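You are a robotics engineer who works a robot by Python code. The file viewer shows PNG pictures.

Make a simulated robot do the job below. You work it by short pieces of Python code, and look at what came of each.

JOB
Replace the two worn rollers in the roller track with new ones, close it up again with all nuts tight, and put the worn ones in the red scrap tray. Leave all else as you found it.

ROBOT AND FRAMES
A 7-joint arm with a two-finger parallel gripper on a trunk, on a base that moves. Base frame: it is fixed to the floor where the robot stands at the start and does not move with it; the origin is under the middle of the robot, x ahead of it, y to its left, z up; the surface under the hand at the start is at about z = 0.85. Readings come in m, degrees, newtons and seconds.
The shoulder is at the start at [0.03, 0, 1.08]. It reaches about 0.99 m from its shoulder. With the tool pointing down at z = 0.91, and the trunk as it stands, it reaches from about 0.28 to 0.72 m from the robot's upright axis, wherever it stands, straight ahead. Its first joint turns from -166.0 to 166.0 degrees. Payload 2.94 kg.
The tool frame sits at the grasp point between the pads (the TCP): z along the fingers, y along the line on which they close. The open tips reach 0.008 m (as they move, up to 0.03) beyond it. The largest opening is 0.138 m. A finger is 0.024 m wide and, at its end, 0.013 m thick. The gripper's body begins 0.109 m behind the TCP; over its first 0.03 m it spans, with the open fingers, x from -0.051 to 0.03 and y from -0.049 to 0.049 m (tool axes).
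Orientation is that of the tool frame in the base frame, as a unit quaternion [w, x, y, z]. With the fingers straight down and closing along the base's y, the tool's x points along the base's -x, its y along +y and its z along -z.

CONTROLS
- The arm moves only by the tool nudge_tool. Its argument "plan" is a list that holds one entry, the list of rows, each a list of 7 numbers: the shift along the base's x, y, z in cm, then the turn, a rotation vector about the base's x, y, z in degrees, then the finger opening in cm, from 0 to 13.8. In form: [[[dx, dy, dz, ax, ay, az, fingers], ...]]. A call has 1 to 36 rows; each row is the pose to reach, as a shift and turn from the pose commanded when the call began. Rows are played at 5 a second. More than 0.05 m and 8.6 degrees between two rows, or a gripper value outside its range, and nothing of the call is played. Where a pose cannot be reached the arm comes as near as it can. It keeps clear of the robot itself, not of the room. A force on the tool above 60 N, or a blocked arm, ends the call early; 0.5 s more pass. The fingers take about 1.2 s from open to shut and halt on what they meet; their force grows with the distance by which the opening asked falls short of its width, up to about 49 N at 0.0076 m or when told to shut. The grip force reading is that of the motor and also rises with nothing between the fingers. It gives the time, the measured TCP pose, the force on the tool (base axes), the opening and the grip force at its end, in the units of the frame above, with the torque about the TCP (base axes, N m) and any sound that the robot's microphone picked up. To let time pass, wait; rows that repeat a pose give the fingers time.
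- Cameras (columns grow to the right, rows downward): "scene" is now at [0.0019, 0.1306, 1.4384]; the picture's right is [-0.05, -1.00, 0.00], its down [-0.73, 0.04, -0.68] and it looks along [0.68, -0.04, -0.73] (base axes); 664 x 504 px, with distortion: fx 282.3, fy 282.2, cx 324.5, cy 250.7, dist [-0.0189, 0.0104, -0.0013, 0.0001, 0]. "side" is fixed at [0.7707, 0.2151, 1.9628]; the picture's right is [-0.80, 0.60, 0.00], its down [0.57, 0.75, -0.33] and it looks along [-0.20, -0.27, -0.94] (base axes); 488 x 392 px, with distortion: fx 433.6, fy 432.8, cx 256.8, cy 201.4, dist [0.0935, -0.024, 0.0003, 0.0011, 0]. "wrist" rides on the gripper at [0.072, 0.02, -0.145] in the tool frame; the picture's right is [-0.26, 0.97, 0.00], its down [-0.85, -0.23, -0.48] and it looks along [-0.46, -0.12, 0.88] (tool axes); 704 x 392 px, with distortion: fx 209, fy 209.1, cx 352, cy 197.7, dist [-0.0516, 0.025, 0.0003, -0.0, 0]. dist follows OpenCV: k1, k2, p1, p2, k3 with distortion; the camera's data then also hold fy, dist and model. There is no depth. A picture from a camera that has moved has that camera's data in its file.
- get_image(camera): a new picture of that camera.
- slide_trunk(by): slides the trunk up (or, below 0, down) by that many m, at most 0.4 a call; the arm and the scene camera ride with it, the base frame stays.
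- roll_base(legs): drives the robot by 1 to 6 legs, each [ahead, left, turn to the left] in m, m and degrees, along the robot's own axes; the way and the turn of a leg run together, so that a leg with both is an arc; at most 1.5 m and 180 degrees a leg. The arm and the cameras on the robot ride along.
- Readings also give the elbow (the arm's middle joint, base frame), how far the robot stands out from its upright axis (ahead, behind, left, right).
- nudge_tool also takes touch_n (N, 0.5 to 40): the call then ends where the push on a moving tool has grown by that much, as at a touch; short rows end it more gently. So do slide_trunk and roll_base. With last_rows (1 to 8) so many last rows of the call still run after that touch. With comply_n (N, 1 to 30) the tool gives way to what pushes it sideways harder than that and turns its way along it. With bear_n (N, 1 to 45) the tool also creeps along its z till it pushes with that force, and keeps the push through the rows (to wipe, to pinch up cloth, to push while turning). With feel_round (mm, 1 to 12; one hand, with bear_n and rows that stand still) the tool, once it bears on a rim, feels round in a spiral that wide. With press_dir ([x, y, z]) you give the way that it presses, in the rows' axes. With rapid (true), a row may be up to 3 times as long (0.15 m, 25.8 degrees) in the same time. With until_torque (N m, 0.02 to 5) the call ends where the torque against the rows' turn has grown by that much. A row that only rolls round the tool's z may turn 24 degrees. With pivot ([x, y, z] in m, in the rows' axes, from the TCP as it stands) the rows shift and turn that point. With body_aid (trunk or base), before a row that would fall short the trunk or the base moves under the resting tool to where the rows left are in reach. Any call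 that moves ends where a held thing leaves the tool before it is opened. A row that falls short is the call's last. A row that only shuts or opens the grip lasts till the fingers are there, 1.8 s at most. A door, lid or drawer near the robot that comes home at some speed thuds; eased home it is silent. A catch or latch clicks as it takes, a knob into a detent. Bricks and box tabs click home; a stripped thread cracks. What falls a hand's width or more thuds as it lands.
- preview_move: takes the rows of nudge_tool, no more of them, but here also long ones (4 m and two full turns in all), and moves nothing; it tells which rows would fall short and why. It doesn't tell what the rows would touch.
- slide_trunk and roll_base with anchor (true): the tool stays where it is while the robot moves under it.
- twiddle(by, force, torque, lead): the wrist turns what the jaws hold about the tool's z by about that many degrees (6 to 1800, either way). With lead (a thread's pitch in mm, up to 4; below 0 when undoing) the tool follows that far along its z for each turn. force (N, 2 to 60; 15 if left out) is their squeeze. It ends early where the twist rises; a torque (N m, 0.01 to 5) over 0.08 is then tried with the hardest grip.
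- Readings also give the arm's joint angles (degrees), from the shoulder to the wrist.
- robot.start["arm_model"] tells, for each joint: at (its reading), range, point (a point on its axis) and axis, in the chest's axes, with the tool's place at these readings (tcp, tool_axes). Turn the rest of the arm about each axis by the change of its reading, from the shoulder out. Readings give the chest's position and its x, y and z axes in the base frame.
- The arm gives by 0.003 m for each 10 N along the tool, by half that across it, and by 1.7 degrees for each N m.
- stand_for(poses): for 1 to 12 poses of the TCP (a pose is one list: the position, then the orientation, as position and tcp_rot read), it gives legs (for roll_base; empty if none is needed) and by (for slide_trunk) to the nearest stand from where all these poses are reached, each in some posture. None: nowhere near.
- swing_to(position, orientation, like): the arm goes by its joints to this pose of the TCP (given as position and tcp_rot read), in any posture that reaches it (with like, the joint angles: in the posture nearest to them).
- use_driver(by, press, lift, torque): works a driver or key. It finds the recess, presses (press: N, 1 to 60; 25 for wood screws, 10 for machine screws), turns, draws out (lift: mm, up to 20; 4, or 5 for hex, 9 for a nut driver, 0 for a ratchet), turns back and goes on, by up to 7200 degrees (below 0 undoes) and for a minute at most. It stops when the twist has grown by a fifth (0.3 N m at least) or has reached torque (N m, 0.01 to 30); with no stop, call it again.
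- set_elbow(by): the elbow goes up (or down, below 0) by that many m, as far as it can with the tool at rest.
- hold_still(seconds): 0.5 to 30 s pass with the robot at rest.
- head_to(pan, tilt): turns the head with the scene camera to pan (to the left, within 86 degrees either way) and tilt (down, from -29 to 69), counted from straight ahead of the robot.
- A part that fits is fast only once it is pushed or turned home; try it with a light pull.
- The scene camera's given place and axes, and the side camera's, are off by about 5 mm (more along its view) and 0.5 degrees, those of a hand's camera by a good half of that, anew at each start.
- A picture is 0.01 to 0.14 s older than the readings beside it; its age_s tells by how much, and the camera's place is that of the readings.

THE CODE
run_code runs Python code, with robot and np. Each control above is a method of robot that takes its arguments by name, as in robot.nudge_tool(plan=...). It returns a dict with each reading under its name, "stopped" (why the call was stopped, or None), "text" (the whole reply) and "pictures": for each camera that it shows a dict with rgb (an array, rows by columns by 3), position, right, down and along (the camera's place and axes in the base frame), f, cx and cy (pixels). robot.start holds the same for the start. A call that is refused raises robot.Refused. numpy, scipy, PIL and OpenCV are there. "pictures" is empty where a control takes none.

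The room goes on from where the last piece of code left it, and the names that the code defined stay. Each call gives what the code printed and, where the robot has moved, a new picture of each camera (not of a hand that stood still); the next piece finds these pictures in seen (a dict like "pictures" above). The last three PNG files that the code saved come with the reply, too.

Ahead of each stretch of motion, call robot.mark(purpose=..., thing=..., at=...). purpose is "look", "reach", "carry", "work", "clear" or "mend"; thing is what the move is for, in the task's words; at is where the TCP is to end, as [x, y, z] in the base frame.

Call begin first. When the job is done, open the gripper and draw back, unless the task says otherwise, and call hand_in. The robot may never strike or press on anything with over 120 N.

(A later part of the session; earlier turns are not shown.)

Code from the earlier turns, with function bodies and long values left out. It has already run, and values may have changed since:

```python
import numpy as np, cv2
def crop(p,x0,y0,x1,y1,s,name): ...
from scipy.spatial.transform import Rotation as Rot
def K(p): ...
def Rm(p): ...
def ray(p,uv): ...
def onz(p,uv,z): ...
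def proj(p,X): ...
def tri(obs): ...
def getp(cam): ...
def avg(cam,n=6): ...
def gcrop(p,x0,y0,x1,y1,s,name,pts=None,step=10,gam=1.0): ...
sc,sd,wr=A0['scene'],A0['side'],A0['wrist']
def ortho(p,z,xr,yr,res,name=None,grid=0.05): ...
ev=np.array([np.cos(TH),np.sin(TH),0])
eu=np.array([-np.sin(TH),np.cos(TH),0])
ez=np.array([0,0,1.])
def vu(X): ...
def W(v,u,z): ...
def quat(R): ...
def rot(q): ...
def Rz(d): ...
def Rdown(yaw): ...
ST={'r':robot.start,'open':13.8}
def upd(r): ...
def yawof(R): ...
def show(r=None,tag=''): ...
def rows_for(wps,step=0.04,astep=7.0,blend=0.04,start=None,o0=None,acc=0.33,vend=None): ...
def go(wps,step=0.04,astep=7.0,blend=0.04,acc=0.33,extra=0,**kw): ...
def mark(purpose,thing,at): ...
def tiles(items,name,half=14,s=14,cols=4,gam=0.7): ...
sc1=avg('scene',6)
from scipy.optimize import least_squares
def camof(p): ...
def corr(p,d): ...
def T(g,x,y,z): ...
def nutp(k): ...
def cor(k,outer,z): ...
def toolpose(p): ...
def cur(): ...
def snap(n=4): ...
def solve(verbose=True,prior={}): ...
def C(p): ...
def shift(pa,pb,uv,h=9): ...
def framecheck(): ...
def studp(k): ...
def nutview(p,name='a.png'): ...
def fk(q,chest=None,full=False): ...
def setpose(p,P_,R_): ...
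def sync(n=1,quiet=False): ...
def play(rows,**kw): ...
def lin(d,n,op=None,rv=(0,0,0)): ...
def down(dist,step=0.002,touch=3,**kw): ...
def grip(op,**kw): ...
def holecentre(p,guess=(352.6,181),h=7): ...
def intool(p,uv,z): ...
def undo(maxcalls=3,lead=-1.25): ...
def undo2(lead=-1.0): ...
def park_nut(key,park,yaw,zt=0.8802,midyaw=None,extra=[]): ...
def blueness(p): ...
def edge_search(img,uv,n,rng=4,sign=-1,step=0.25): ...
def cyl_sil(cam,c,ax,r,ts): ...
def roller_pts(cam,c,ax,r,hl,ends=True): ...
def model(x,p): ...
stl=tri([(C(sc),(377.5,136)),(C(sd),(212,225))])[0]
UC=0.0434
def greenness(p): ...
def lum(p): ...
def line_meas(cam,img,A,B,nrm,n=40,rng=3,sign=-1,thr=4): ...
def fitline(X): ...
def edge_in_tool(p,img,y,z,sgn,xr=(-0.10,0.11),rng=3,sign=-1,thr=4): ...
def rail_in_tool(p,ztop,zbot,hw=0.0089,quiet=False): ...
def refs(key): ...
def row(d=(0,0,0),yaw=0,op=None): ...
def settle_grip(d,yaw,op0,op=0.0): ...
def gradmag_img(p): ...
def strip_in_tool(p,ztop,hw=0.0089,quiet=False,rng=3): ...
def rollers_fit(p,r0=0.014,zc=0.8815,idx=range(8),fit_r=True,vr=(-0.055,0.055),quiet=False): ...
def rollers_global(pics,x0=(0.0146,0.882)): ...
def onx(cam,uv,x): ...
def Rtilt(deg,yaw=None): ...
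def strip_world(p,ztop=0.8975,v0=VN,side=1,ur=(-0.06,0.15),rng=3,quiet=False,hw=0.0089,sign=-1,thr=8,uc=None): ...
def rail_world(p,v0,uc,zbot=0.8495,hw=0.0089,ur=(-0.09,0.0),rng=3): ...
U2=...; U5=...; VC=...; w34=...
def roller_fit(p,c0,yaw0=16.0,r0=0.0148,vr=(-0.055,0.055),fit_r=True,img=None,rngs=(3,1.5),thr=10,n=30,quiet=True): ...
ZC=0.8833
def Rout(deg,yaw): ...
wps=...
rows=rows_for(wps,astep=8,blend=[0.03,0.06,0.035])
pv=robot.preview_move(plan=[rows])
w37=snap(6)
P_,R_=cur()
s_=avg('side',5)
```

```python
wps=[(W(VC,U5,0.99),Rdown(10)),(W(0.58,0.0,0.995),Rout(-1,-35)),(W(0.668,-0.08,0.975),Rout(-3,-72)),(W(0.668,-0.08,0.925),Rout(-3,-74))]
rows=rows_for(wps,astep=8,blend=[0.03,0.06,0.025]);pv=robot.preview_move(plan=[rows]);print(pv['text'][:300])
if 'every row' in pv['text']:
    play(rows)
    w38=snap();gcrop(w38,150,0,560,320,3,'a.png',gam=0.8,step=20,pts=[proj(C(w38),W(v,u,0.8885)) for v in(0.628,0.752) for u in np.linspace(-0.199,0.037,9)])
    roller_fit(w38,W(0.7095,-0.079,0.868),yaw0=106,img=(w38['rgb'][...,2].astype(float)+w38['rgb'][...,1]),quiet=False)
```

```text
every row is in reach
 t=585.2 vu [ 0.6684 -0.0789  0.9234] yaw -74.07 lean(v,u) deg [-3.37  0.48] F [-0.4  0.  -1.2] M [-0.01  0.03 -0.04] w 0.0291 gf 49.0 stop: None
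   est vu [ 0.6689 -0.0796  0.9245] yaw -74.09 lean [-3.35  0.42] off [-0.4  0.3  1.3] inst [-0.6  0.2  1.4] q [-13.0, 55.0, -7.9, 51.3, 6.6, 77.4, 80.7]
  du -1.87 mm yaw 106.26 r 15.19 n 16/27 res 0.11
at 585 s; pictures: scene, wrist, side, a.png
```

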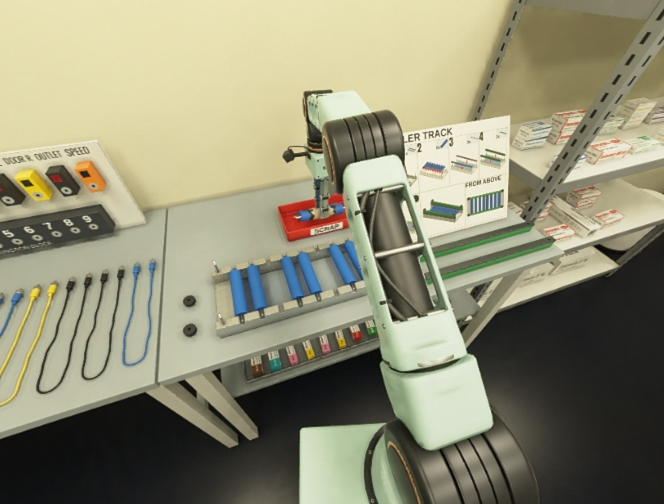

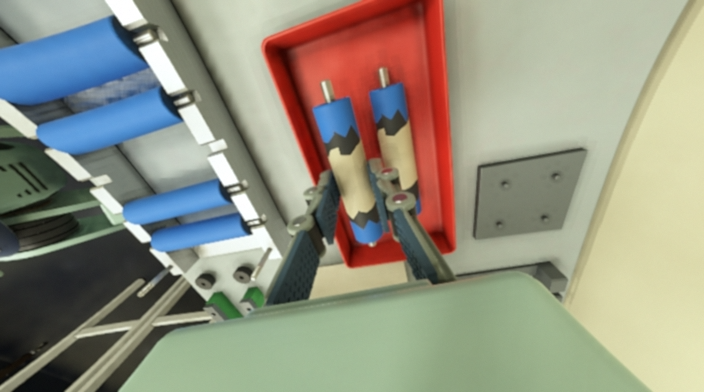

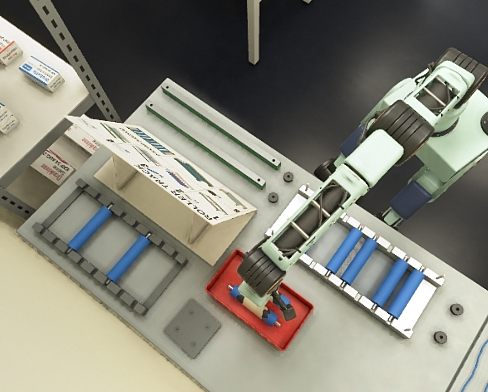

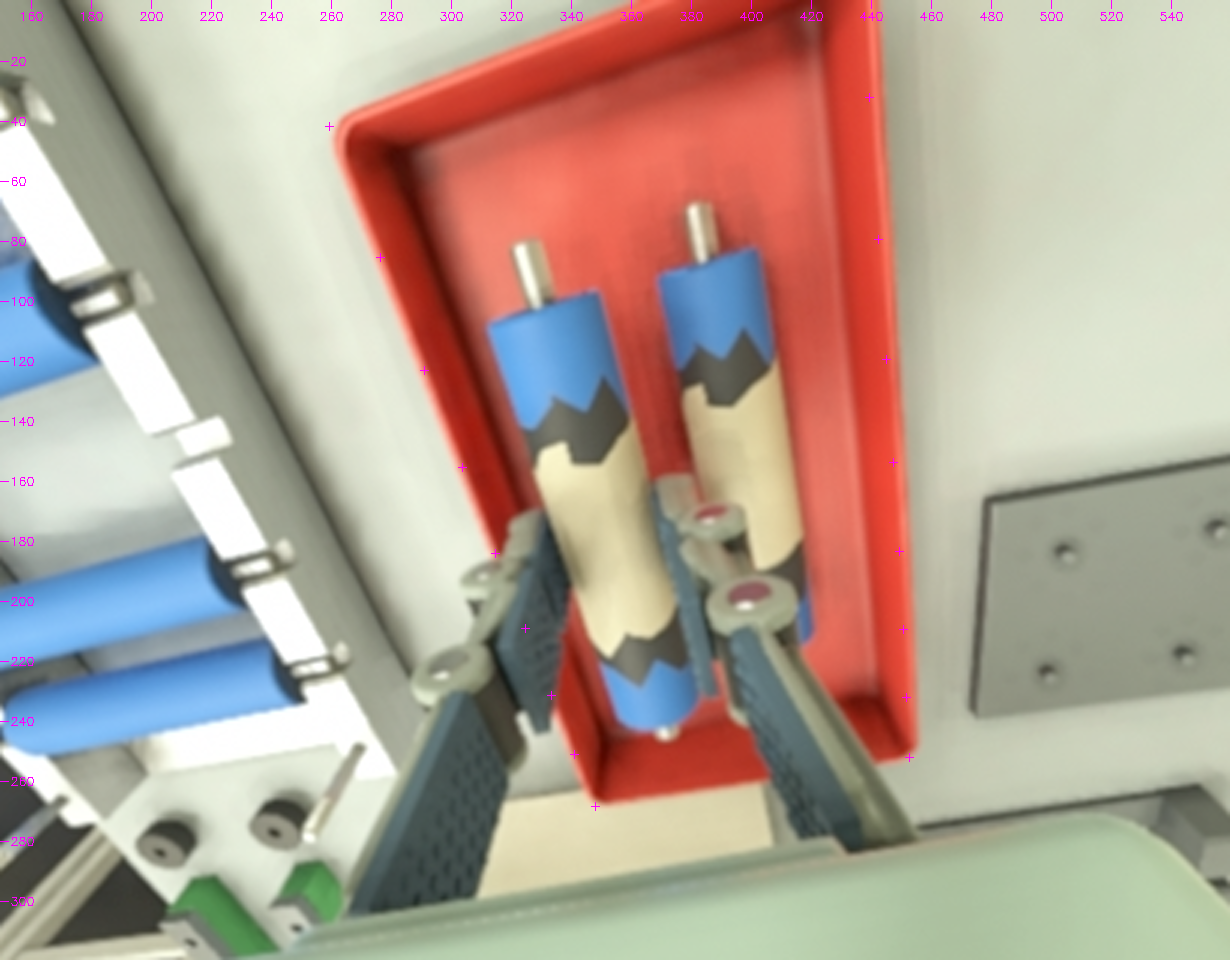

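```python
rows=[row((0,0,-z)) for z in (0.005,0.011,0.017,0.022,0.026,0.028,0.030,0.032,0.034,0.036,0.038)]
r=play(rows,touch_n=3)
if r['stopped'] and cur()[0][2]<0.897:
    mark('clear','left worn roller',cur()[0]+[0,0,0.06])
    grip(3.4)
rk=[onz(C(sd),[(110.5,204.3),(67.5,251)],0.877),onz(C(sd),[(149.2,233),(106.5,282)],0.877)]
print([vu(x).round(4) for x in rk])
shr=tri([(C(sc1),(508.5,115.5)),(C(sd),(65,116.5))]);print(vu(shr[0]),shr[1])
s_=avg('scene',4);gcrop(s_,370,100,560,260,6,'a.png');gcrop(sd,40,100,260,280,6,'b.png')
```

```text
t=587.6 vu [ 0.6685 -0.0809  0.8949] yaw -74.07 lean(v,u) deg [-3.23  0.29] F [-0.1  0.3  0. ] M [-0.12 -0.02 -0.01] w 0.0291 gf 48.9 stop: stopped in row 9: the force on the tool changed by as much as was asked; the commanded pose now lies on the row's line, as far along as the tool got
   est vu [ 0.6686 -0.0793  0.8944] yaw -74.02 lean [-3.33  0.26] off [-0.4 -0.1  1.5] inst [-0.5 -1.2  1.9] q [-13.2, 56.5, -7.8, 53.5, 6.6, 73.7, 80.6]
 t=588.1 vu [ 0.6683 -0.0808  0.8953] yaw -73.98 lean(v,u) deg [-3.23  0.29] F [-1.1 -0.1  0. ] M [ 0.02  0.02 -0.02] w 0.0331 gf 0.2 stop: None
   est vu [ 0.6684 -0.0795  0.8948] yaw -74.00 lean [-3.32  0.25] off [-0.5 -0.4  1.6] inst [-0.6 -1.2  2.2] q [-13.2, 56.5, -7.8, 53.5, 6.6, 73.7, 80.6]
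   > mean force: [-0.18, -0.13, 0.73]
[array([[ 0.7284, -0.5337,  0.877 ],
       [ 0.8821, -0.5325,  0.877 ]]), array([[ 0.727 , -0.4018,  0.877 ],
       [ 0.8816, -0.4017,  0.877 ]])]
[ 0.65161376 -0.63795725  1.11056208] [array([-0.6,  0.2]), array([-0.2, -0.6])]
at 588 s; pictures: scene, wrist, side, a.png, b.png
```

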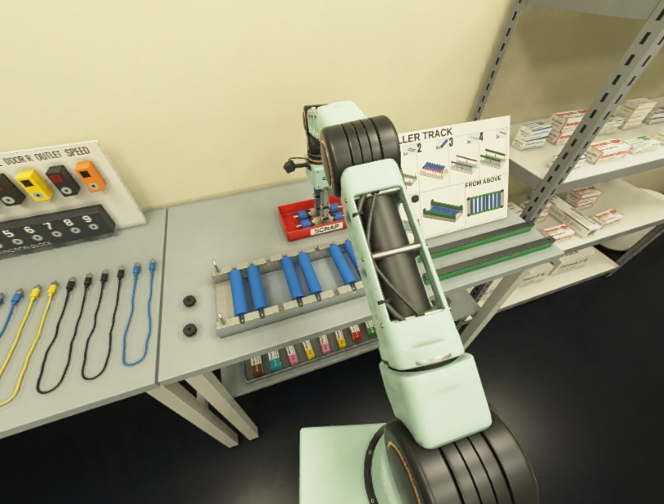

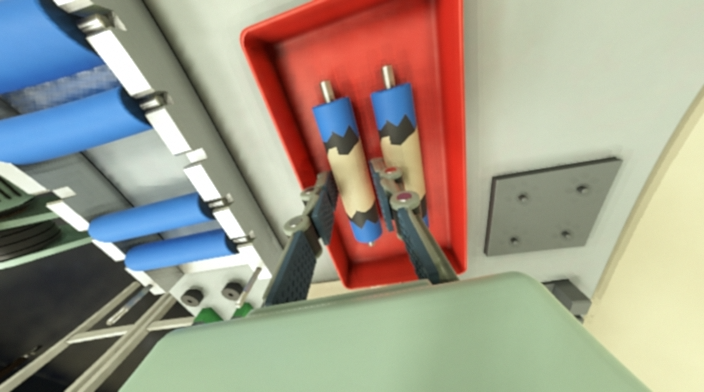

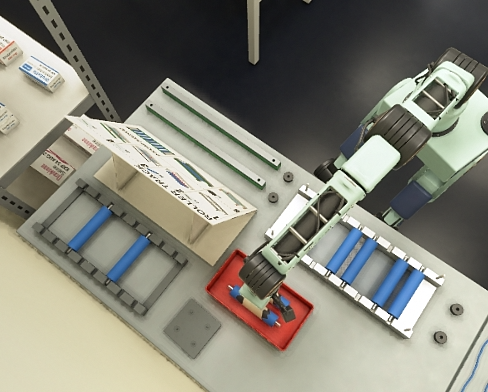

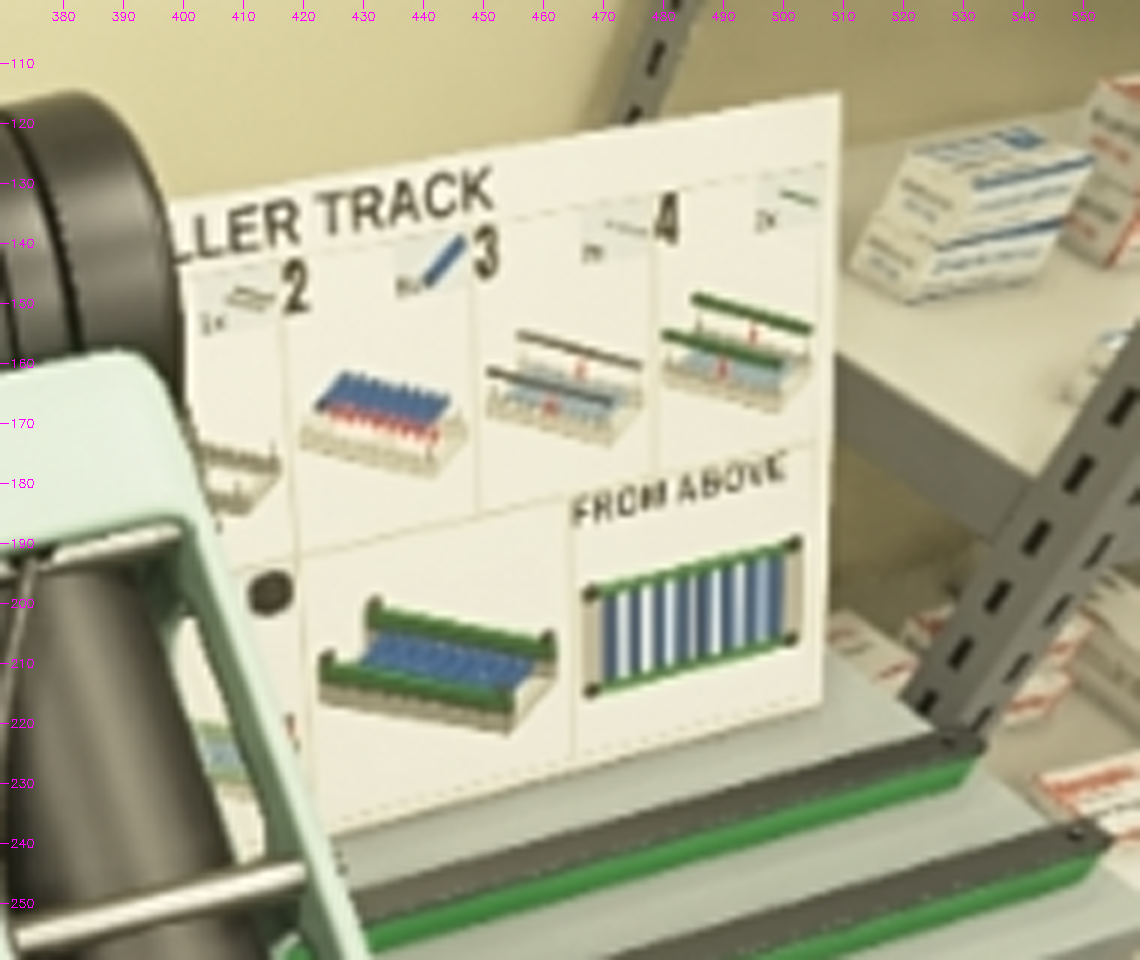

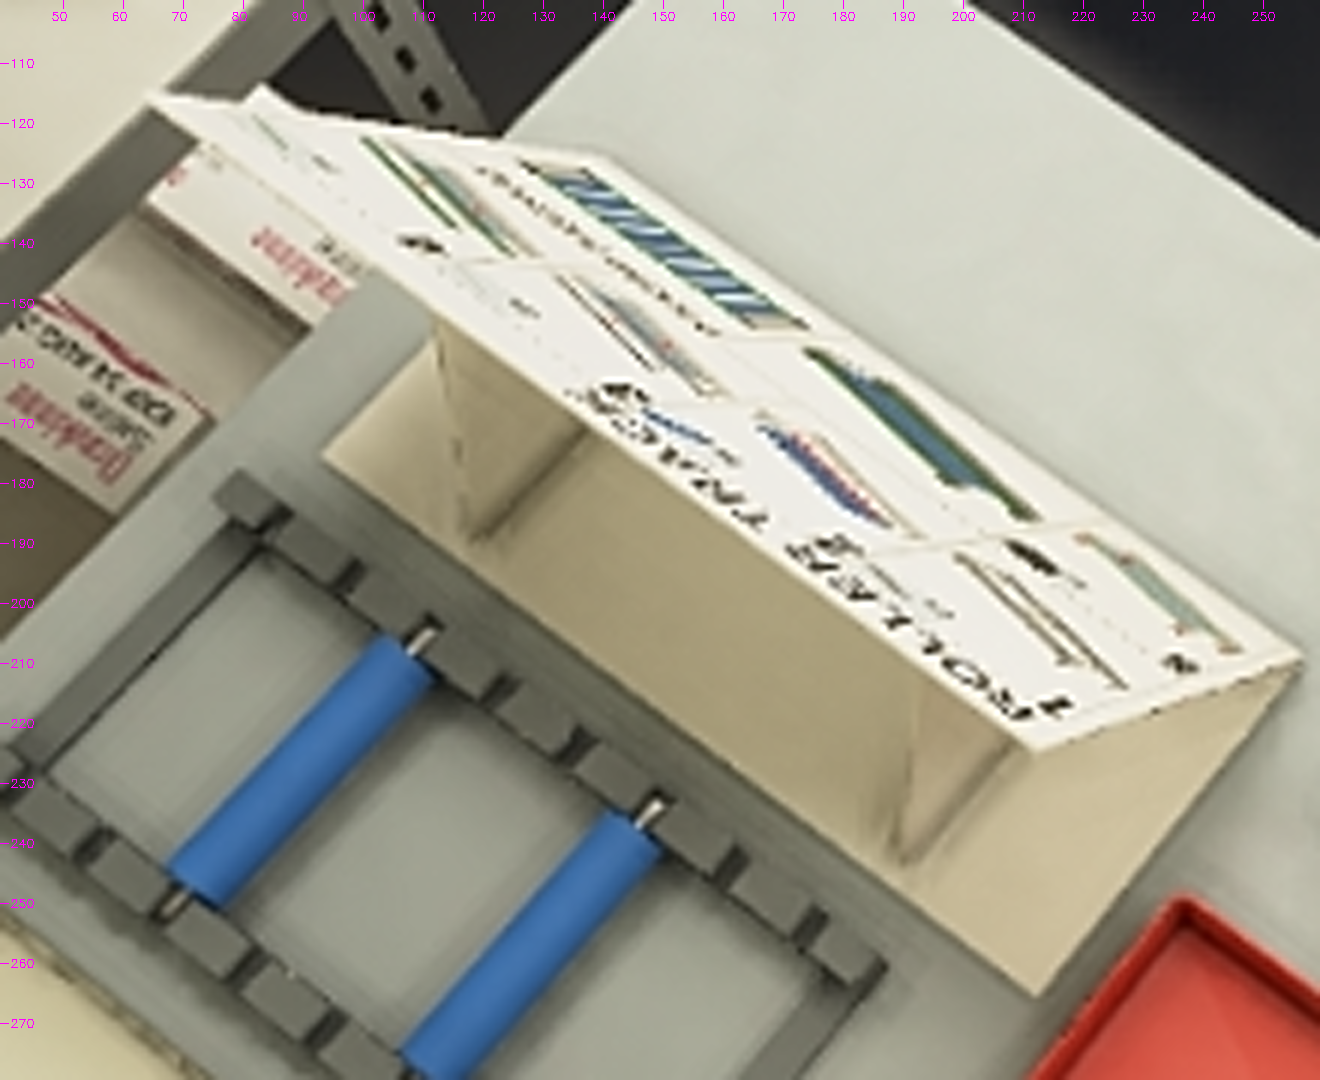

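```python
def sf(p,R):
    r=robot.stand_for(poses=[[float(x) for x in list(p)+quat(R)]]);l=r.get('legs')
    return (l, r.get('by'), None if not l else vu(np.array([l[0][0],l[0][1],0]))[:2].round(3))
for nm,p,R in [('back1.0',[-1.0,0,0.95],Rdown(180)),('back1.3',[-1.3,0,0.95],Rdown(180)),('right1.1',W(0,-1.1,0.95),Rdown(-74)),('right1.4',W(0,-1.4,0.95),Rdown(-74))]+[('ahead%.2f'%v,W(v,0,0.95),Rdown(16)) for v in (0.75,0.8,0.85,0.9,0.95,1.0)]+[('r2 t%d'%t,W(0.805,-0.402,0.9),Rout(t,16)) for t in(0,3,6,13)]+[('r1 t%d'%t,W(0.805,-0.533,0.9),Rout(t,16)) for t in(10,13,16)]:
    try: print(nm,sf(p,R))
    except Exception as e: print(nm,e)
```

```text
back1.0 ([[-0.525, 0.0, 0.0]], 0.0, array([-0.505,  0.145]))
back1.3 ([[-0.825, 0.0, 0.0]], 0.0, array([-0.793,  0.227]))
right1.1 ([[0.15, -0.525, 0.0]], 0.0, array([-0.001, -0.546]))
right1.4 ([[0.225, -0.825, 0.0]], 0.0, array([-0.011, -0.855]))
ahead0.75 ([[0.075, 0.075, 0.0]], 0.1, array([0.093, 0.051]))
ahead0.80 (None, None, None)
ahead0.85 (None, None, None)
ahead0.90 (None, None, None)
ahead0.95 (None, None, None)
ahead1.00 (None, None, None)
r2 t0 (None, None, None)
r2 t3 (None, None, None)
r2 t6 (None, None, None)
r2 t13 ([[0.15, -0.225, 0.0]], 0.0, array([ 0.082, -0.258]))
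r1 t10 (None, None, None)
r1 t13 ([[0.225, -0.6, 0.0]], 0.1, array([ 0.051, -0.639]))
r1 t16 ([[0.15, -0.225, 0.0]], 0.1, array([ 0.082, -0.258]))
at 588 s; pictures: scene, wrist, side
```

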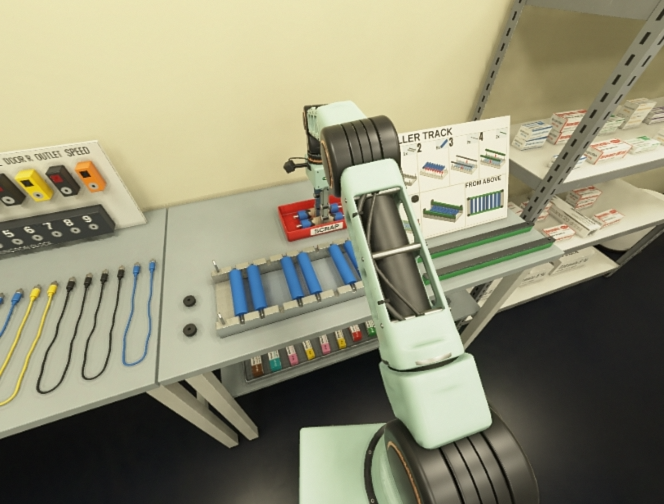

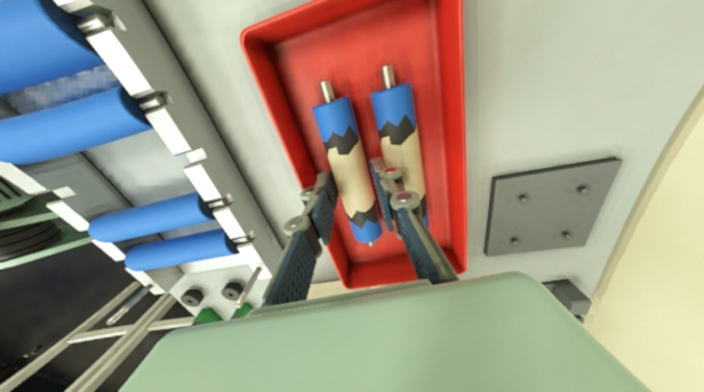

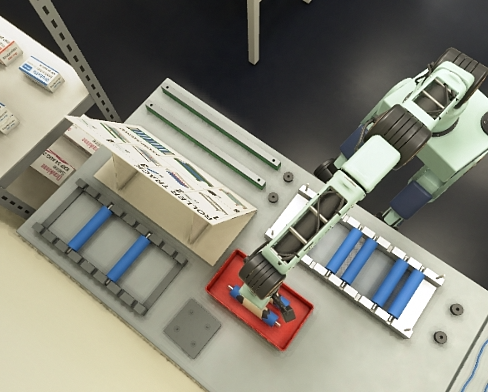

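```python
RR=Rout(8,15.94)
P_,R_=cur()
mark('clear','left worn roller',W(0.66,-0.08,1.05))
r=go([(P_+W(0.002,0,0.06),R_,3.4),(W(0.66,-0.08,1.05),RR,5.0)],astep=8,blend=0.02)
mark('reach','new rollers in the rack',W(0.66,-0.08,1.2))
r=upd(robot.slide_trunk(by=0.15));show(r);print(r['text']);sync()
```

```text
t=591.8 vu [ 0.6593 -0.081   1.0493] yaw 15.88 lean(v,u) deg [7.89 0.27] F [-0.7  0.3  0.4] M [-0.02  0.04  0.02] w 0.0494 gf 0.1 stop: None
   est vu [ 0.6598 -0.0806  1.0498] yaw 15.78 lean [7.82 0.29] off [-0.3 -0.3  1.6] inst [ 0.3 -0.3  1.6] q [-4.1, 38.0, 8.9, 62.0, -4.7, 72.6, -3.9]
 t=594.1 vu [ 0.6599 -0.0803  1.1986] yaw 15.77 lean(v,u) deg [7.78 0.28] F [-0.2 -0.1  0.6] M [ 0.   -0.02  0.  ] w 0.0494 gf 0.1 stop: None
t: 594.1
position: [0.6565, 0.1047, 1.1986]
tcp_rot: [0.067, -0.137, 0.988, 0.012]
ft_force: [-0.2, -0.2, 0.6]
moment: [0.01, -0.02, 0.0]
width: 0.0494
gripper_force: 0.1
joint angles: [-4.0, 38.0, 9.1, 61.9, -4.8, 72.7, -3.7]
elbow: [0.2771, 0.0233, 1.492]
trunk travel left (down, up): [-0.451, 0.003]
robot x, y, heading: [-0.0028, -0.0008, -0.2]
stands out: [0.694, 0.283, 0.283, 0.283]
chest position: [-0.0005, 0.0006, 1.231]
chest axes: [[1.0, 0.0, 0.0], [0.0, 1.0, 0.0], [0.0, 0.0, 1.0]]
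head pan, tilt: [-3.1, 47.0]
   est vu [ 0.6595 -0.0799  1.2014] yaw 15.66 lean [7.83 0.28] off [ 0.1 -0.3  1.2] inst [ 1.2 -0.3 -0.2] q [-4.0, 38.0, 9.1, 61.9, -4.8, 72.7, -3.7]
at 594 s; pictures: scene, wrist, side
```

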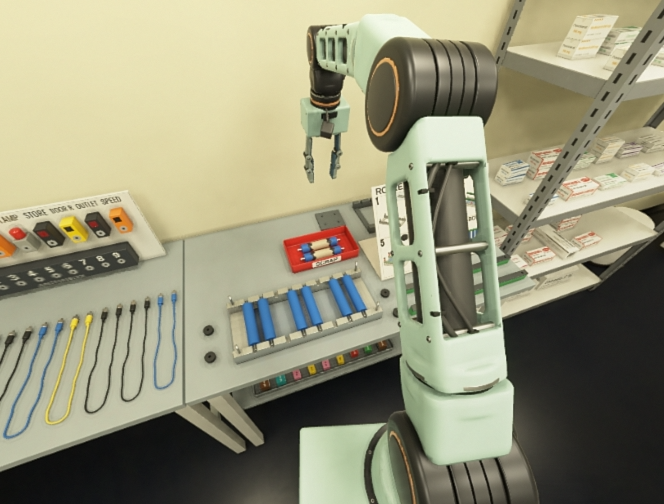

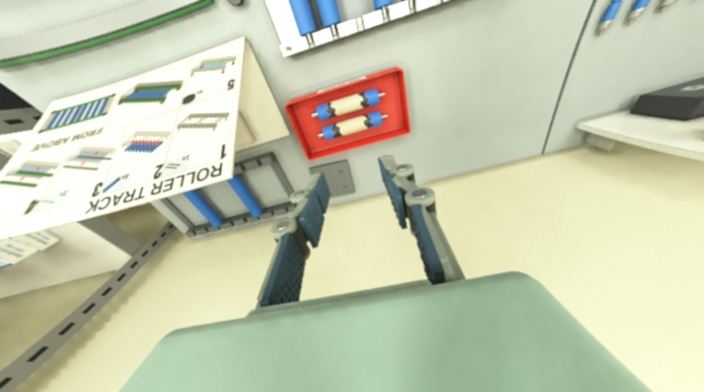

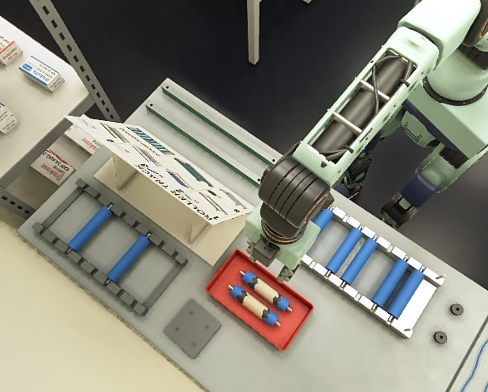

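```python
d=W(0.06,-0.42,0)
mark('reach','new rollers in the rack',W(0.72,-0.50,1.2))
r=upd(robot.roll_base(legs=[[float(d[0]),float(d[1]),0.0]]));show(r);print(r['text']);sync()
wB=snap(5);gcrop(wB,150,0,560,300,3,'a.png',gam=0.8,step=20,pts=[proj(C(wB),x) for x in np.vstack(rk+[stl,shr[0]])])
```

```text
t=598.2 vu [ 0.7205 -0.5     1.198 ] yaw 15.65 lean(v,u) deg [7.89 0.25] F [-0.7 -0.9  0. ] M [0.01 0.04 0.01] w 0.0494 gf 0.0 stop: None
t: 598.2
position: [0.8304, -0.282, 1.198]
tcp_rot: [0.068, -0.136, 0.988, 0.012]
ft_force: [-0.4, -1.0, 0.0]
moment: [0.0, 0.04, 0.01]
width: 0.0494
gripper_force: 0.0
joint angles: [-3.9, 38.0, 9.1, 61.9, -4.8, 72.7, -3.8]
elbow: [0.4502, -0.363, 1.4918]
trunk travel left (down, up): [-0.45, 0.003]
robot x, y, heading: [0.1742, -0.3841, -0.1]
stands out: [0.694, 0.283, 0.283, 0.283]
chest position: [0.1727, -0.3871, 1.23]
chest axes: [[1.0, 0.0, -0.0002], [0.0, 1.0, -0.0001], [0.0002, 0.0001, 1.0]]
head pan, tilt: [-3.1, 47.0]
   est vu [ 0.7192 -0.5012  1.1999] yaw 15.62 lean [7.81 0.27] off [ 0.3 -0.1  0.8] inst [ 0.8  0.7 -0.2] q [-3.9, 38.0, 9.1, 61.9, -4.8, 72.7, -3.8]
at 598 s; pictures: scene, wrist, side, a.png
```

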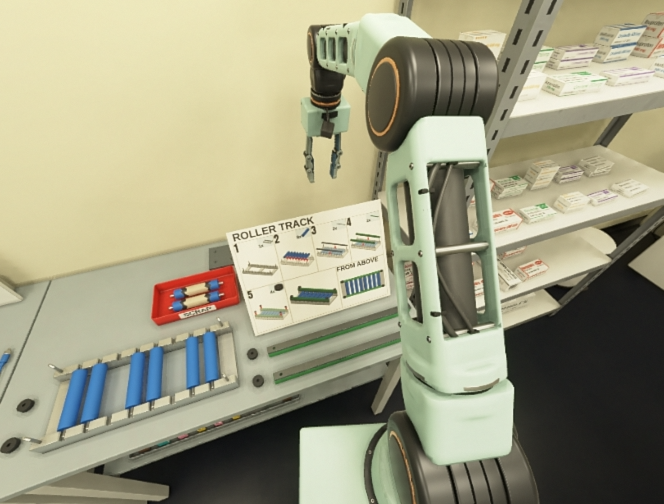

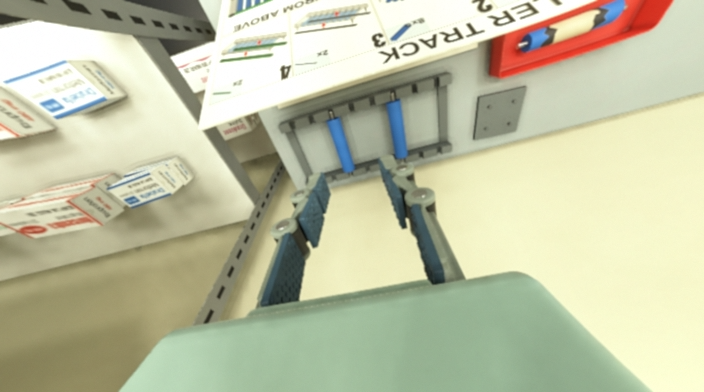

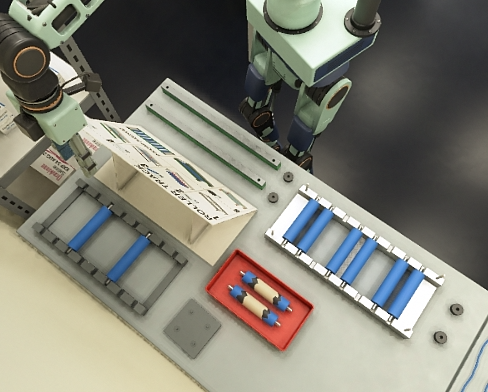

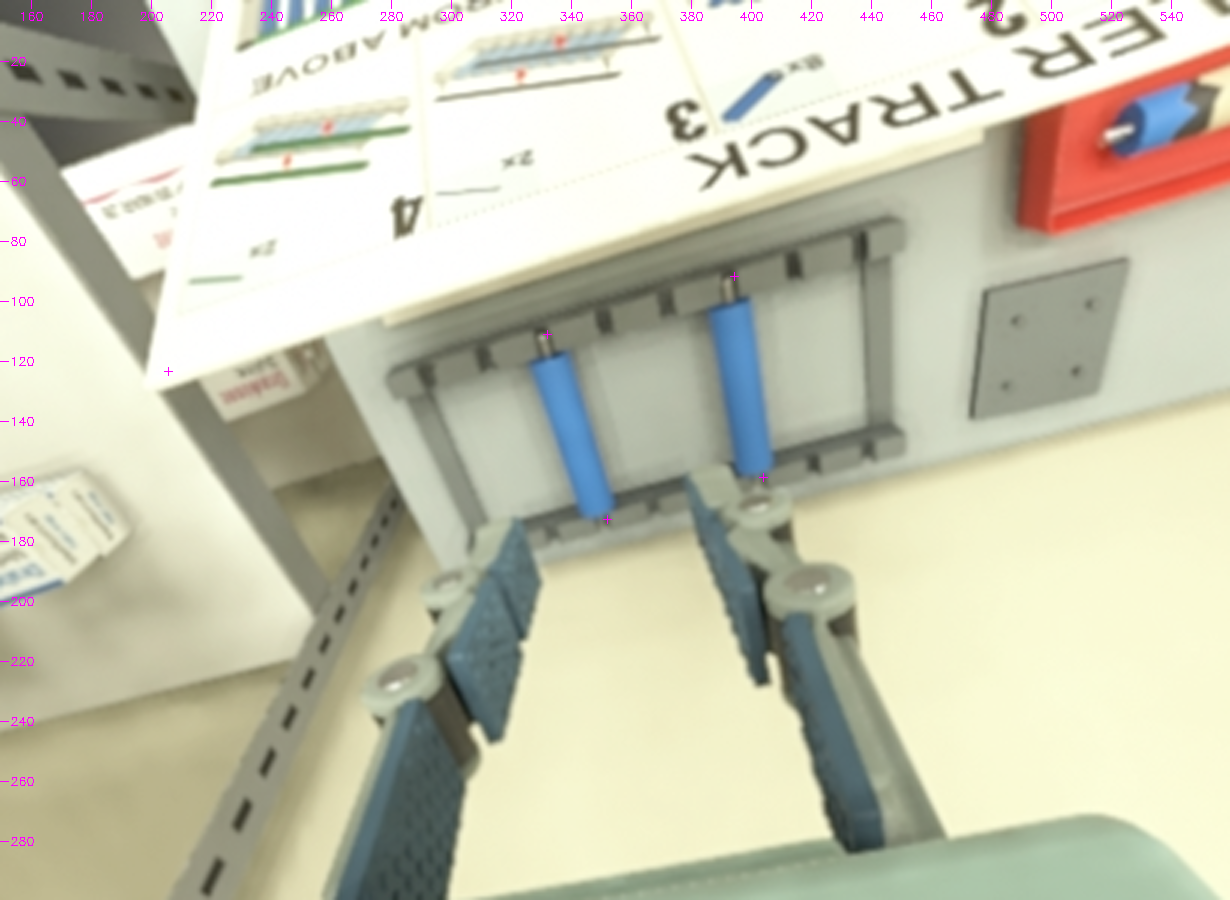

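```python
scB=avg('scene',5);sdB=avg('side',5)
tiles([(scB,(381,200)),(scB,(225,231.5)),(wB,(197,129.5)),(sd,(65,116.5)),(sd,(212,225)),(scB,(255,335)),(wB,(330.5,111)),(wB,(392.5,92))],'a.png',half=10,s=16)
for nm,o in {'tr':[(C(scB),(381,200)),(C(wB),(197,129.5)),(C(sd),(64.2,116.3))],'tl':[(C(scB),(225,231.5)),(C(sd),(212,225)),(C(sc),(377.5,136))],
 'r1 near pin':[(C(wB),(330.5,111)),(C(sd),(111.7,203.5))],'r2 near pin':[(C(wB),(392.5,92)),(C(sd),(149.7,232.3))]}.items():
    X,e=tri(o);print(nm,vu(X).round(4),e)
print([vu(onz(C(wB),uv,1.112)).round(4) for uv in [(197,129.5),(300,97.5),(400,67),(500,35.5)]])
for c in rk: 
    for z in (0.872,0.877): print(z,end='');roller_fit(wB,np.r_[c.mean(0)[:2],z],img=(wB['rgb'][...,2].astype(float)-wB['rgb'][...,0]),quiet=False)
```

```text
tr [ 0.6531 -0.648   1.1071] [array([-0.5,  0.2]), array([ 3.2, -3. ]), array([-2.6, -1.6])]
tl [ 0.655  -0.2261  1.1142] [array([-0.1,  0.7]), array([-0.6, -0.3]), array([-0.3, -0.5])]
r1 near pin [ 0.7264 -0.5358  0.8739] [array([ 0.3, -1. ]), array([-0.9,  0.1])]
r2 near pin [ 0.7259 -0.4039  0.8738] [array([ 0.2, -0.8]), array([-0.6,  0.2])]
[array([ 0.6543, -0.6496,  1.112 ]), array([ 0.6563, -0.5336,  1.112 ]), array([ 0.6571, -0.435 ,  1.112 ]), array([ 0.6568, -0.3462,  1.112 ])]
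0.872  du -5.26 mm yaw 16.04 r 14.20 n 30/30 res 0.07
0.877  du -4.68 mm yaw 16.05 r 14.04 n 30/30 res 0.07
0.872  du -4.82 mm yaw 16.12 r 14.30 n 30/30 res 0.06
0.877  du -5.66 mm yaw 16.13 r 14.15 n 30/30 res 0.07
at 598 s; pictures: a.png
```

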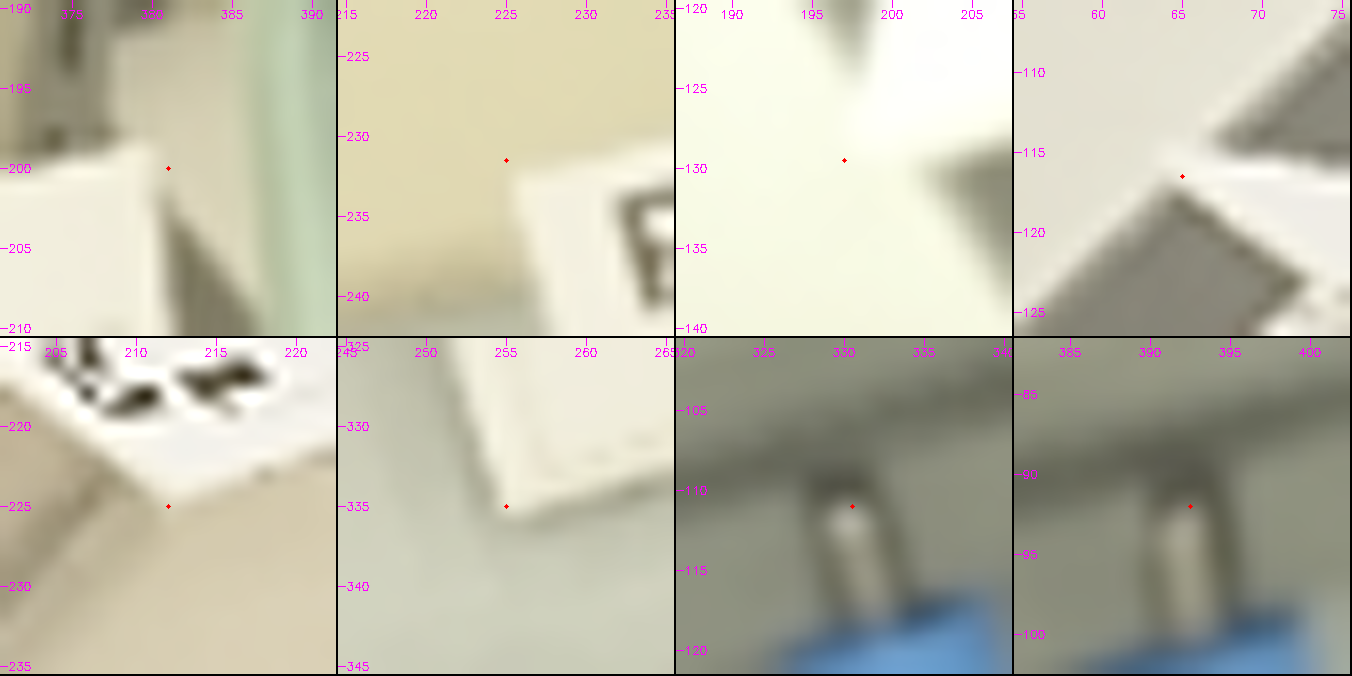

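```python
def clearance(r=None):
    r=r or ST['r'];p,R,pts=fk(r['joint angles'],r,full=True);el=vu(pts[3]);wrist=vu(pts[5]);tp=vu(p)
    S=np.array([0.657,1.113]);a,b=wrist[[0,2]],el[[0,2]];t=np.clip((S-a)@(b-a)/((b-a)@(b-a)),0,1)
    print('   forearm axis to sheet top %.3f; elbow'%np.linalg.norm(a+t*(b-a)-S),el.round(3),'wrist',wrist.round(3),'camera outer',vu(p+R.apply([0.097,0.02,-0.145])).round(3))
R1=W(0.8045,-0.5383,0.8735);R2=W(0.8045,-0.4067,0.8735)
zt8=RR.apply([0,0,1.])
G1=R1-0.0225*zt8
mark('reach','right new roller',G1)
wps=[(W(0.785,-0.533,1.16),RR),(G1+[0,0,0.14]+W(0.003,0,0),RR),(G1+[0,0,0.045],RR)]
rows=rows_for(wps,blend=[0.05,0.03],step=0.032);pv=robot.preview_move(plan=[rows]);print(pv['text'][:300])
if 'every row' in pv['text']:
    play(rows);clearance()
    w39=snap(6);gcrop(w39,200,0,520,300,4,'a.png',gam=0.8,step=20)
```

```text
every row is in reach
 t=601.1 vu [ 0.8013 -0.5372  0.9394] yaw 15.66 lean(v,u) deg [8.   0.24] F [-0.4  0.2 -0.7] M [-0.03 -0.02  0.01] w 0.0494 gf 0.1 stop: None
   est vu [ 0.8014 -0.5375  0.9407] yaw 15.74 lean [7.98 0.23] off [ 0.4 -0.2  0.7] inst [ 0.6 -0.3  0.5] q [-4.1, 70.3, 7.2, 43.8, -6.1, 58.3, -6.9]
   forearm axis to sheet top 0.125; elbow [ 0.432 -0.496  1.319] wrist [ 0.763 -0.538  1.209] camera outer [ 0.685 -0.518  1.07 ]
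at 601 s; pictures: scene, wrist, side, a.png
```

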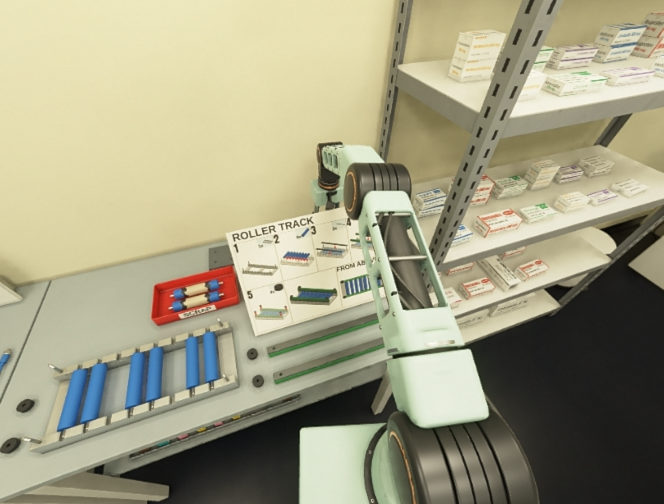

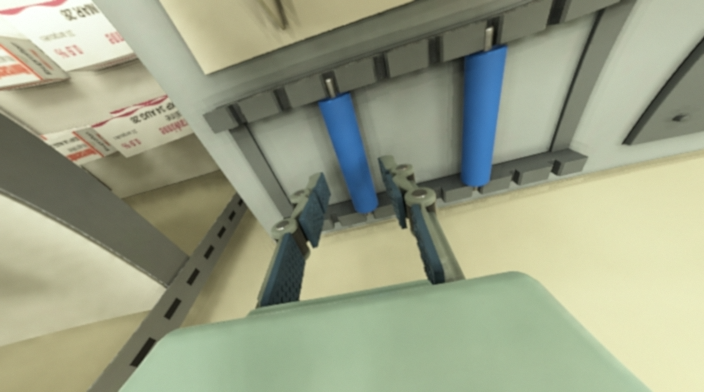

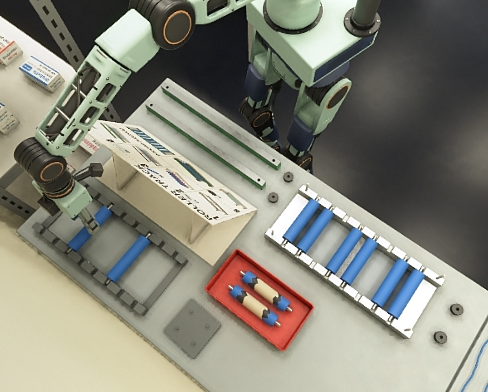

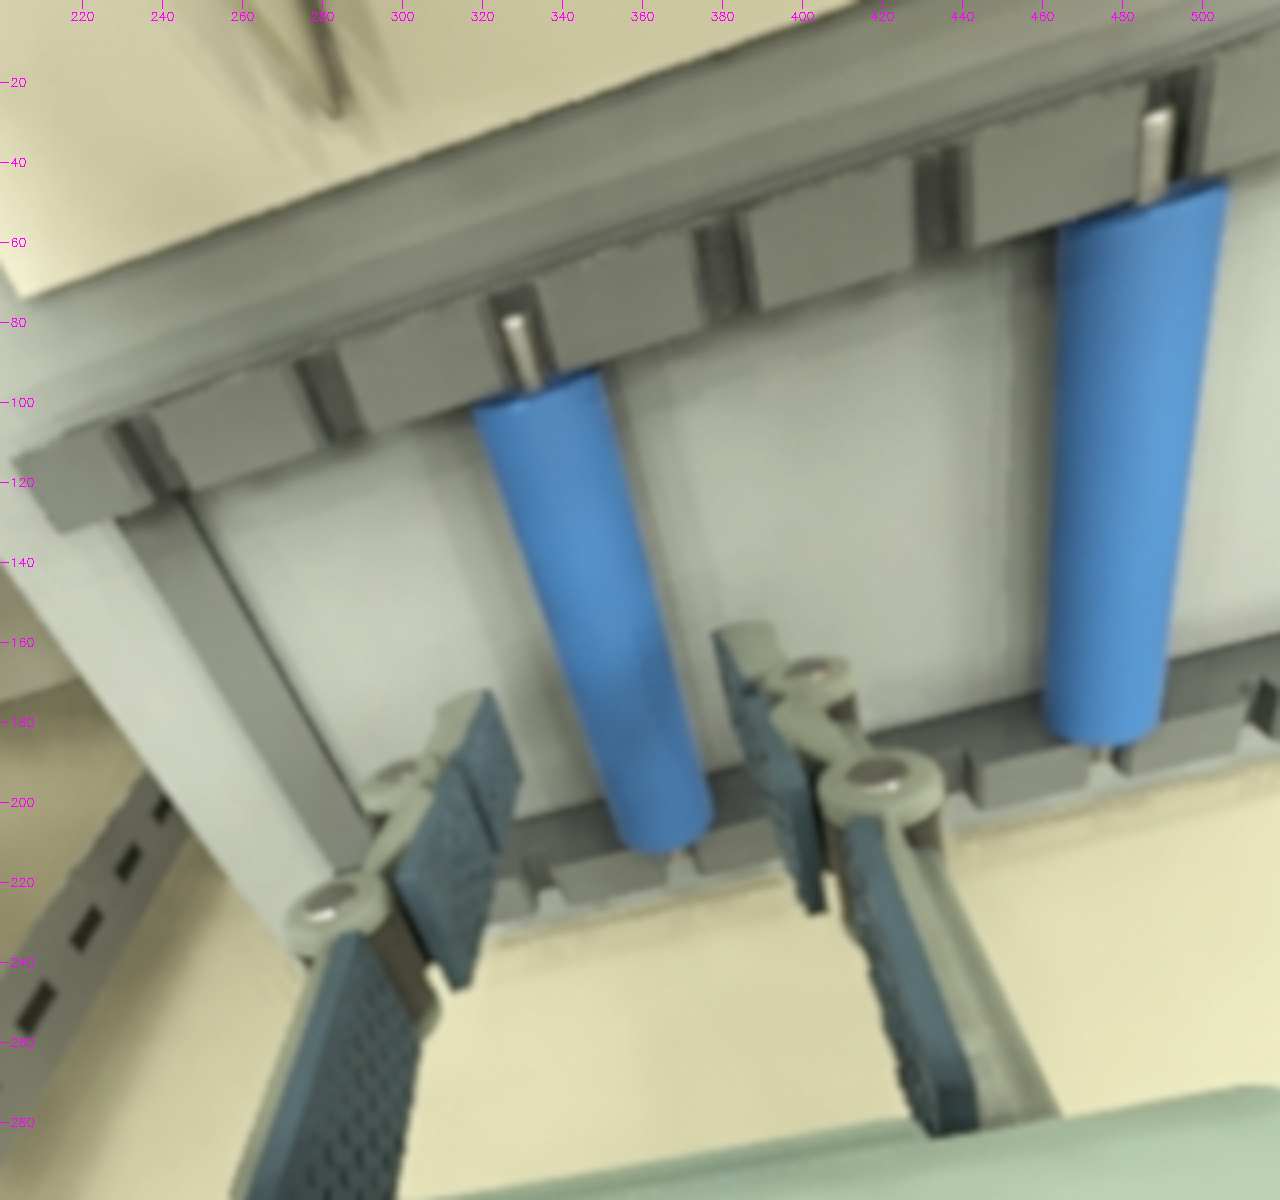

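```python
def cylfit(cam,p,c0,ax0,free=(1,1,1,1,0),r=0.0147,hl=0.0645,rngs=(4,2,1.2),thr=12,up=None,mask=None,quiet=False):
    col=p['rgb'].astype(float);B=col[...,2]-col[...,0];up=ez if up is None else up
    ax0=ax0/np.linalg.norm(ax0);side=np.cross(up,ax0);side/=np.linalg.norm(side);up2=np.cross(ax0,side)
    def geo(x):
        ax=ax0+x[3]*side+x[4]*up2;ax/=np.linalg.norm(ax);return c0+x[0]*ax0+x[1]*side+x[2]*up2,ax
    def f(x):
        c,ax=geo(x);X,Nn=cyl_sil(cam,c,ax,r,np.linspace(-hl+.004,hl-.004,30));sd_=np.cross(up2,ax);d=np.array(cam['position'])-c;a0=np.arctan2(d@sd_,d@up2)
        for sg in(-1,1):
            an=a0+np.radians(np.r_[np.linspace(-65,-22,7),np.linspace(22,65,7)])
            X=np.vstack([X,c+sg*hl*ax+r*(np.outer(np.cos(an),up2)+np.outer(np.sin(an),sd_))]);Nn=np.vstack([Nn,np.tile(sg*ax,(14,1))])
        return X,Nn
    x=np.zeros(5);sig=np.where(np.array(free)>0,[.02,.02,.01,.1,.05],1e-6)
    for rng in rngs:
        X,Nn=f(x);uv=proj(cam,X);nn=proj(cam,X+1e-4*Nn)-uv;nn/=np.linalg.norm(nn,axis=1)[:,None]
        s,b,k=edge_search(B,uv,nn,rng);ok=k&(b>thr)&(uv[:,0]>5)&(uv[:,0]<699)&(uv[:,1]>5)&(uv[:,1]<387)
        if mask is not None: ok&=mask(uv)
        m=uv+s[:,None]*nn
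        sol=least_squares(lambda x:np.r_[((proj(cam,f(x)[0])-m)*nn).sum(1)[ok],0.3*x/sig],x,x_scale=1e-3,loss='cauchy',f_scale=0.3);x=sol.x
    c,ax=geo(x)
    if not quiet: print('  n',ok[:60].sum(),ok[60:74].sum(),ok[74:].sum(),'res %.2f'%np.median(np.abs(sol.fun[:-5])),end=' ')
    return c,ax
for c0 in (R1,R2):
    for fr in [(1,1,1,1,0),(1,1,0,1,0)]:
        c,ax=cylfit(C(w39),w39,c0,ev,free=fr);print(vu(c).round(4),'yaw %.2f'%np.degrees(np.arctan2(ax[1],ax[0])))
for i in (3,4,6):
    c,ax=cylfit(C(w37),w37,W(VC,UC+(i-3.5)*.044,ZC),ev);print(i,vu(c).round(4),'yaw %.2f'%np.degrees(np.arctan2(ax[1],ax[0])))
for i in (1,3,4):
    c,ax=cylfit(C(w34),w34,W(VC,UC+(i-3.5)*.044,ZC),ev);print(i,vu(c).round(4),'yaw %.2f'%np.degrees(np.arctan2(ax[1],ax[0])))
```

```text
n 60 11 11 res 0.15 [ 0.8073 -0.537   0.8727] yaw 16.05
  n 60 11 11 res 0.19 [ 0.8068 -0.5369  0.8735] yaw 16.06
  n 60 14 13 res 0.15 [ 0.8069 -0.4059  0.8733] yaw 16.26
  n 60 14 13 res 0.17 [ 0.8069 -0.406   0.8735] yaw 16.30
  n 46 13 3 res 0.11 3 [0.468  0.0197 0.8806] yaw 15.79
  n 35 14 6 res 0.16 4 [0.4681 0.0644 0.882 ] yaw 16.00
  n 39 14 0 res 0.11 6 [0.4678 0.1518 0.8834] yaw 15.95
  n 35 14 5 res 0.12 1 [ 0.4681 -0.0666  0.8825] yaw 16.11
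  n 39 14 0 res 0.08 3 [0.468  0.0212 0.8824] yaw 16.01
  n 60 13 11 res 0.12 4 [0.4681 0.0652 0.8828] yaw 16.02
at 601 s; pictures: none, as the robot has not moved
```

```python
R1=W(0.807,-0.537,0.8735);R2=W(0.807,-0.406,0.8735);RR=Rout(8,16.0);zt8=RR.apply([0,0,1.])
G1=R1-0.024*zt8+W(0,0.0003,0)
r=go([(G1+[0,0,0.02],RR,4.2),(G1,RR,3.8)],step=0.012,blend=0.008,touch_n=5);clearance()
if not r['stopped']:
    r=play([row(op=0.0)]*2)
    w40=snap(5);c,ax=cylfit(C(w40),w40,R1,ev,free=(1,1,0,1,0));P_,R_=cur();print(vu(c).round(4),'in tool',(R_.inv().apply(c-P_)*1e3).round(1),R_.inv().apply(ax).round(4))
    mark('carry','right new roller',W(VC-0.003,U5,0.907))
    r=go([(cur()[0]+[0,0,0.025],)],step=0.008,touch_n=10)
    w41=snap(5);gcrop(w41,200,0,520,300,4,'a.png',gam=0.8,step=20)
```

```text
t=603.5 vu [ 0.804  -0.5365  0.8965] yaw 16.15 lean(v,u) deg [ 7.92 -0.3 ] F [ 1.3 -0.6 -0.1] M [-0.01  0.01 -0.01] w 0.0381 gf 0.3 stop: None
   est vu [ 0.8033 -0.5375  0.8969] yaw 16.15 lean [ 7.97 -0.28] off [0.6 0.2 0.7] inst [1.5 1.3 0.7] q [-4.6, 75.1, 6.7, 41.4, -6.5, 55.8, -7.0]
   forearm axis to sheet top 0.087; elbow [ 0.438 -0.495  1.29 ] wrist [ 0.765 -0.536  1.166] camera outer [ 0.686 -0.517  1.026]
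 t=604.5 vu [ 0.8039 -0.5365  0.8964] yaw 16.15 lean(v,u) deg [ 7.92 -0.3 ] F [-0.8 -0.4  0.1] M [-0.03 -0.1   0.03] w 0.0294 gf 48.7 stop: None
   est vu [ 0.8035 -0.5372  0.8969] yaw 16.15 lean [ 7.96 -0.28] off [0.8 0.5 0.7] inst [1.3 1.3 0.6] q [-4.6, 75.1, 6.7, 41.4, -6.5, 55.8, -7.0]
   > mean force: [-0.19, -0.17, 0.21]
  n 50 11 7 res 0.24 [ 0.8071 -0.5372  0.8735] in tool [-0.4  0.1 23.7] [-0.9903 -0.0029  0.139 ]
 t=606.2 vu [ 0.8049 -0.5362  0.9219] yaw 16.14 lean(v,u) deg [ 7.94 -0.18] F [-0.5  0.3 -1.9] M [-0.02 -0.02  0.  ] w 0.0294 gf 49.1 stop: None
   est vu [ 0.8044 -0.5361  0.9222] yaw 16.11 lean [ 7.96 -0.22] off [0.8 0.3 0.7] inst [ 0.9 -0.2  0.7] q [-4.6, 72.6, 6.8, 42.2, -6.3, 57.5, -6.9]
at 606 s; pictures: scene, wrist, side, a.png
```

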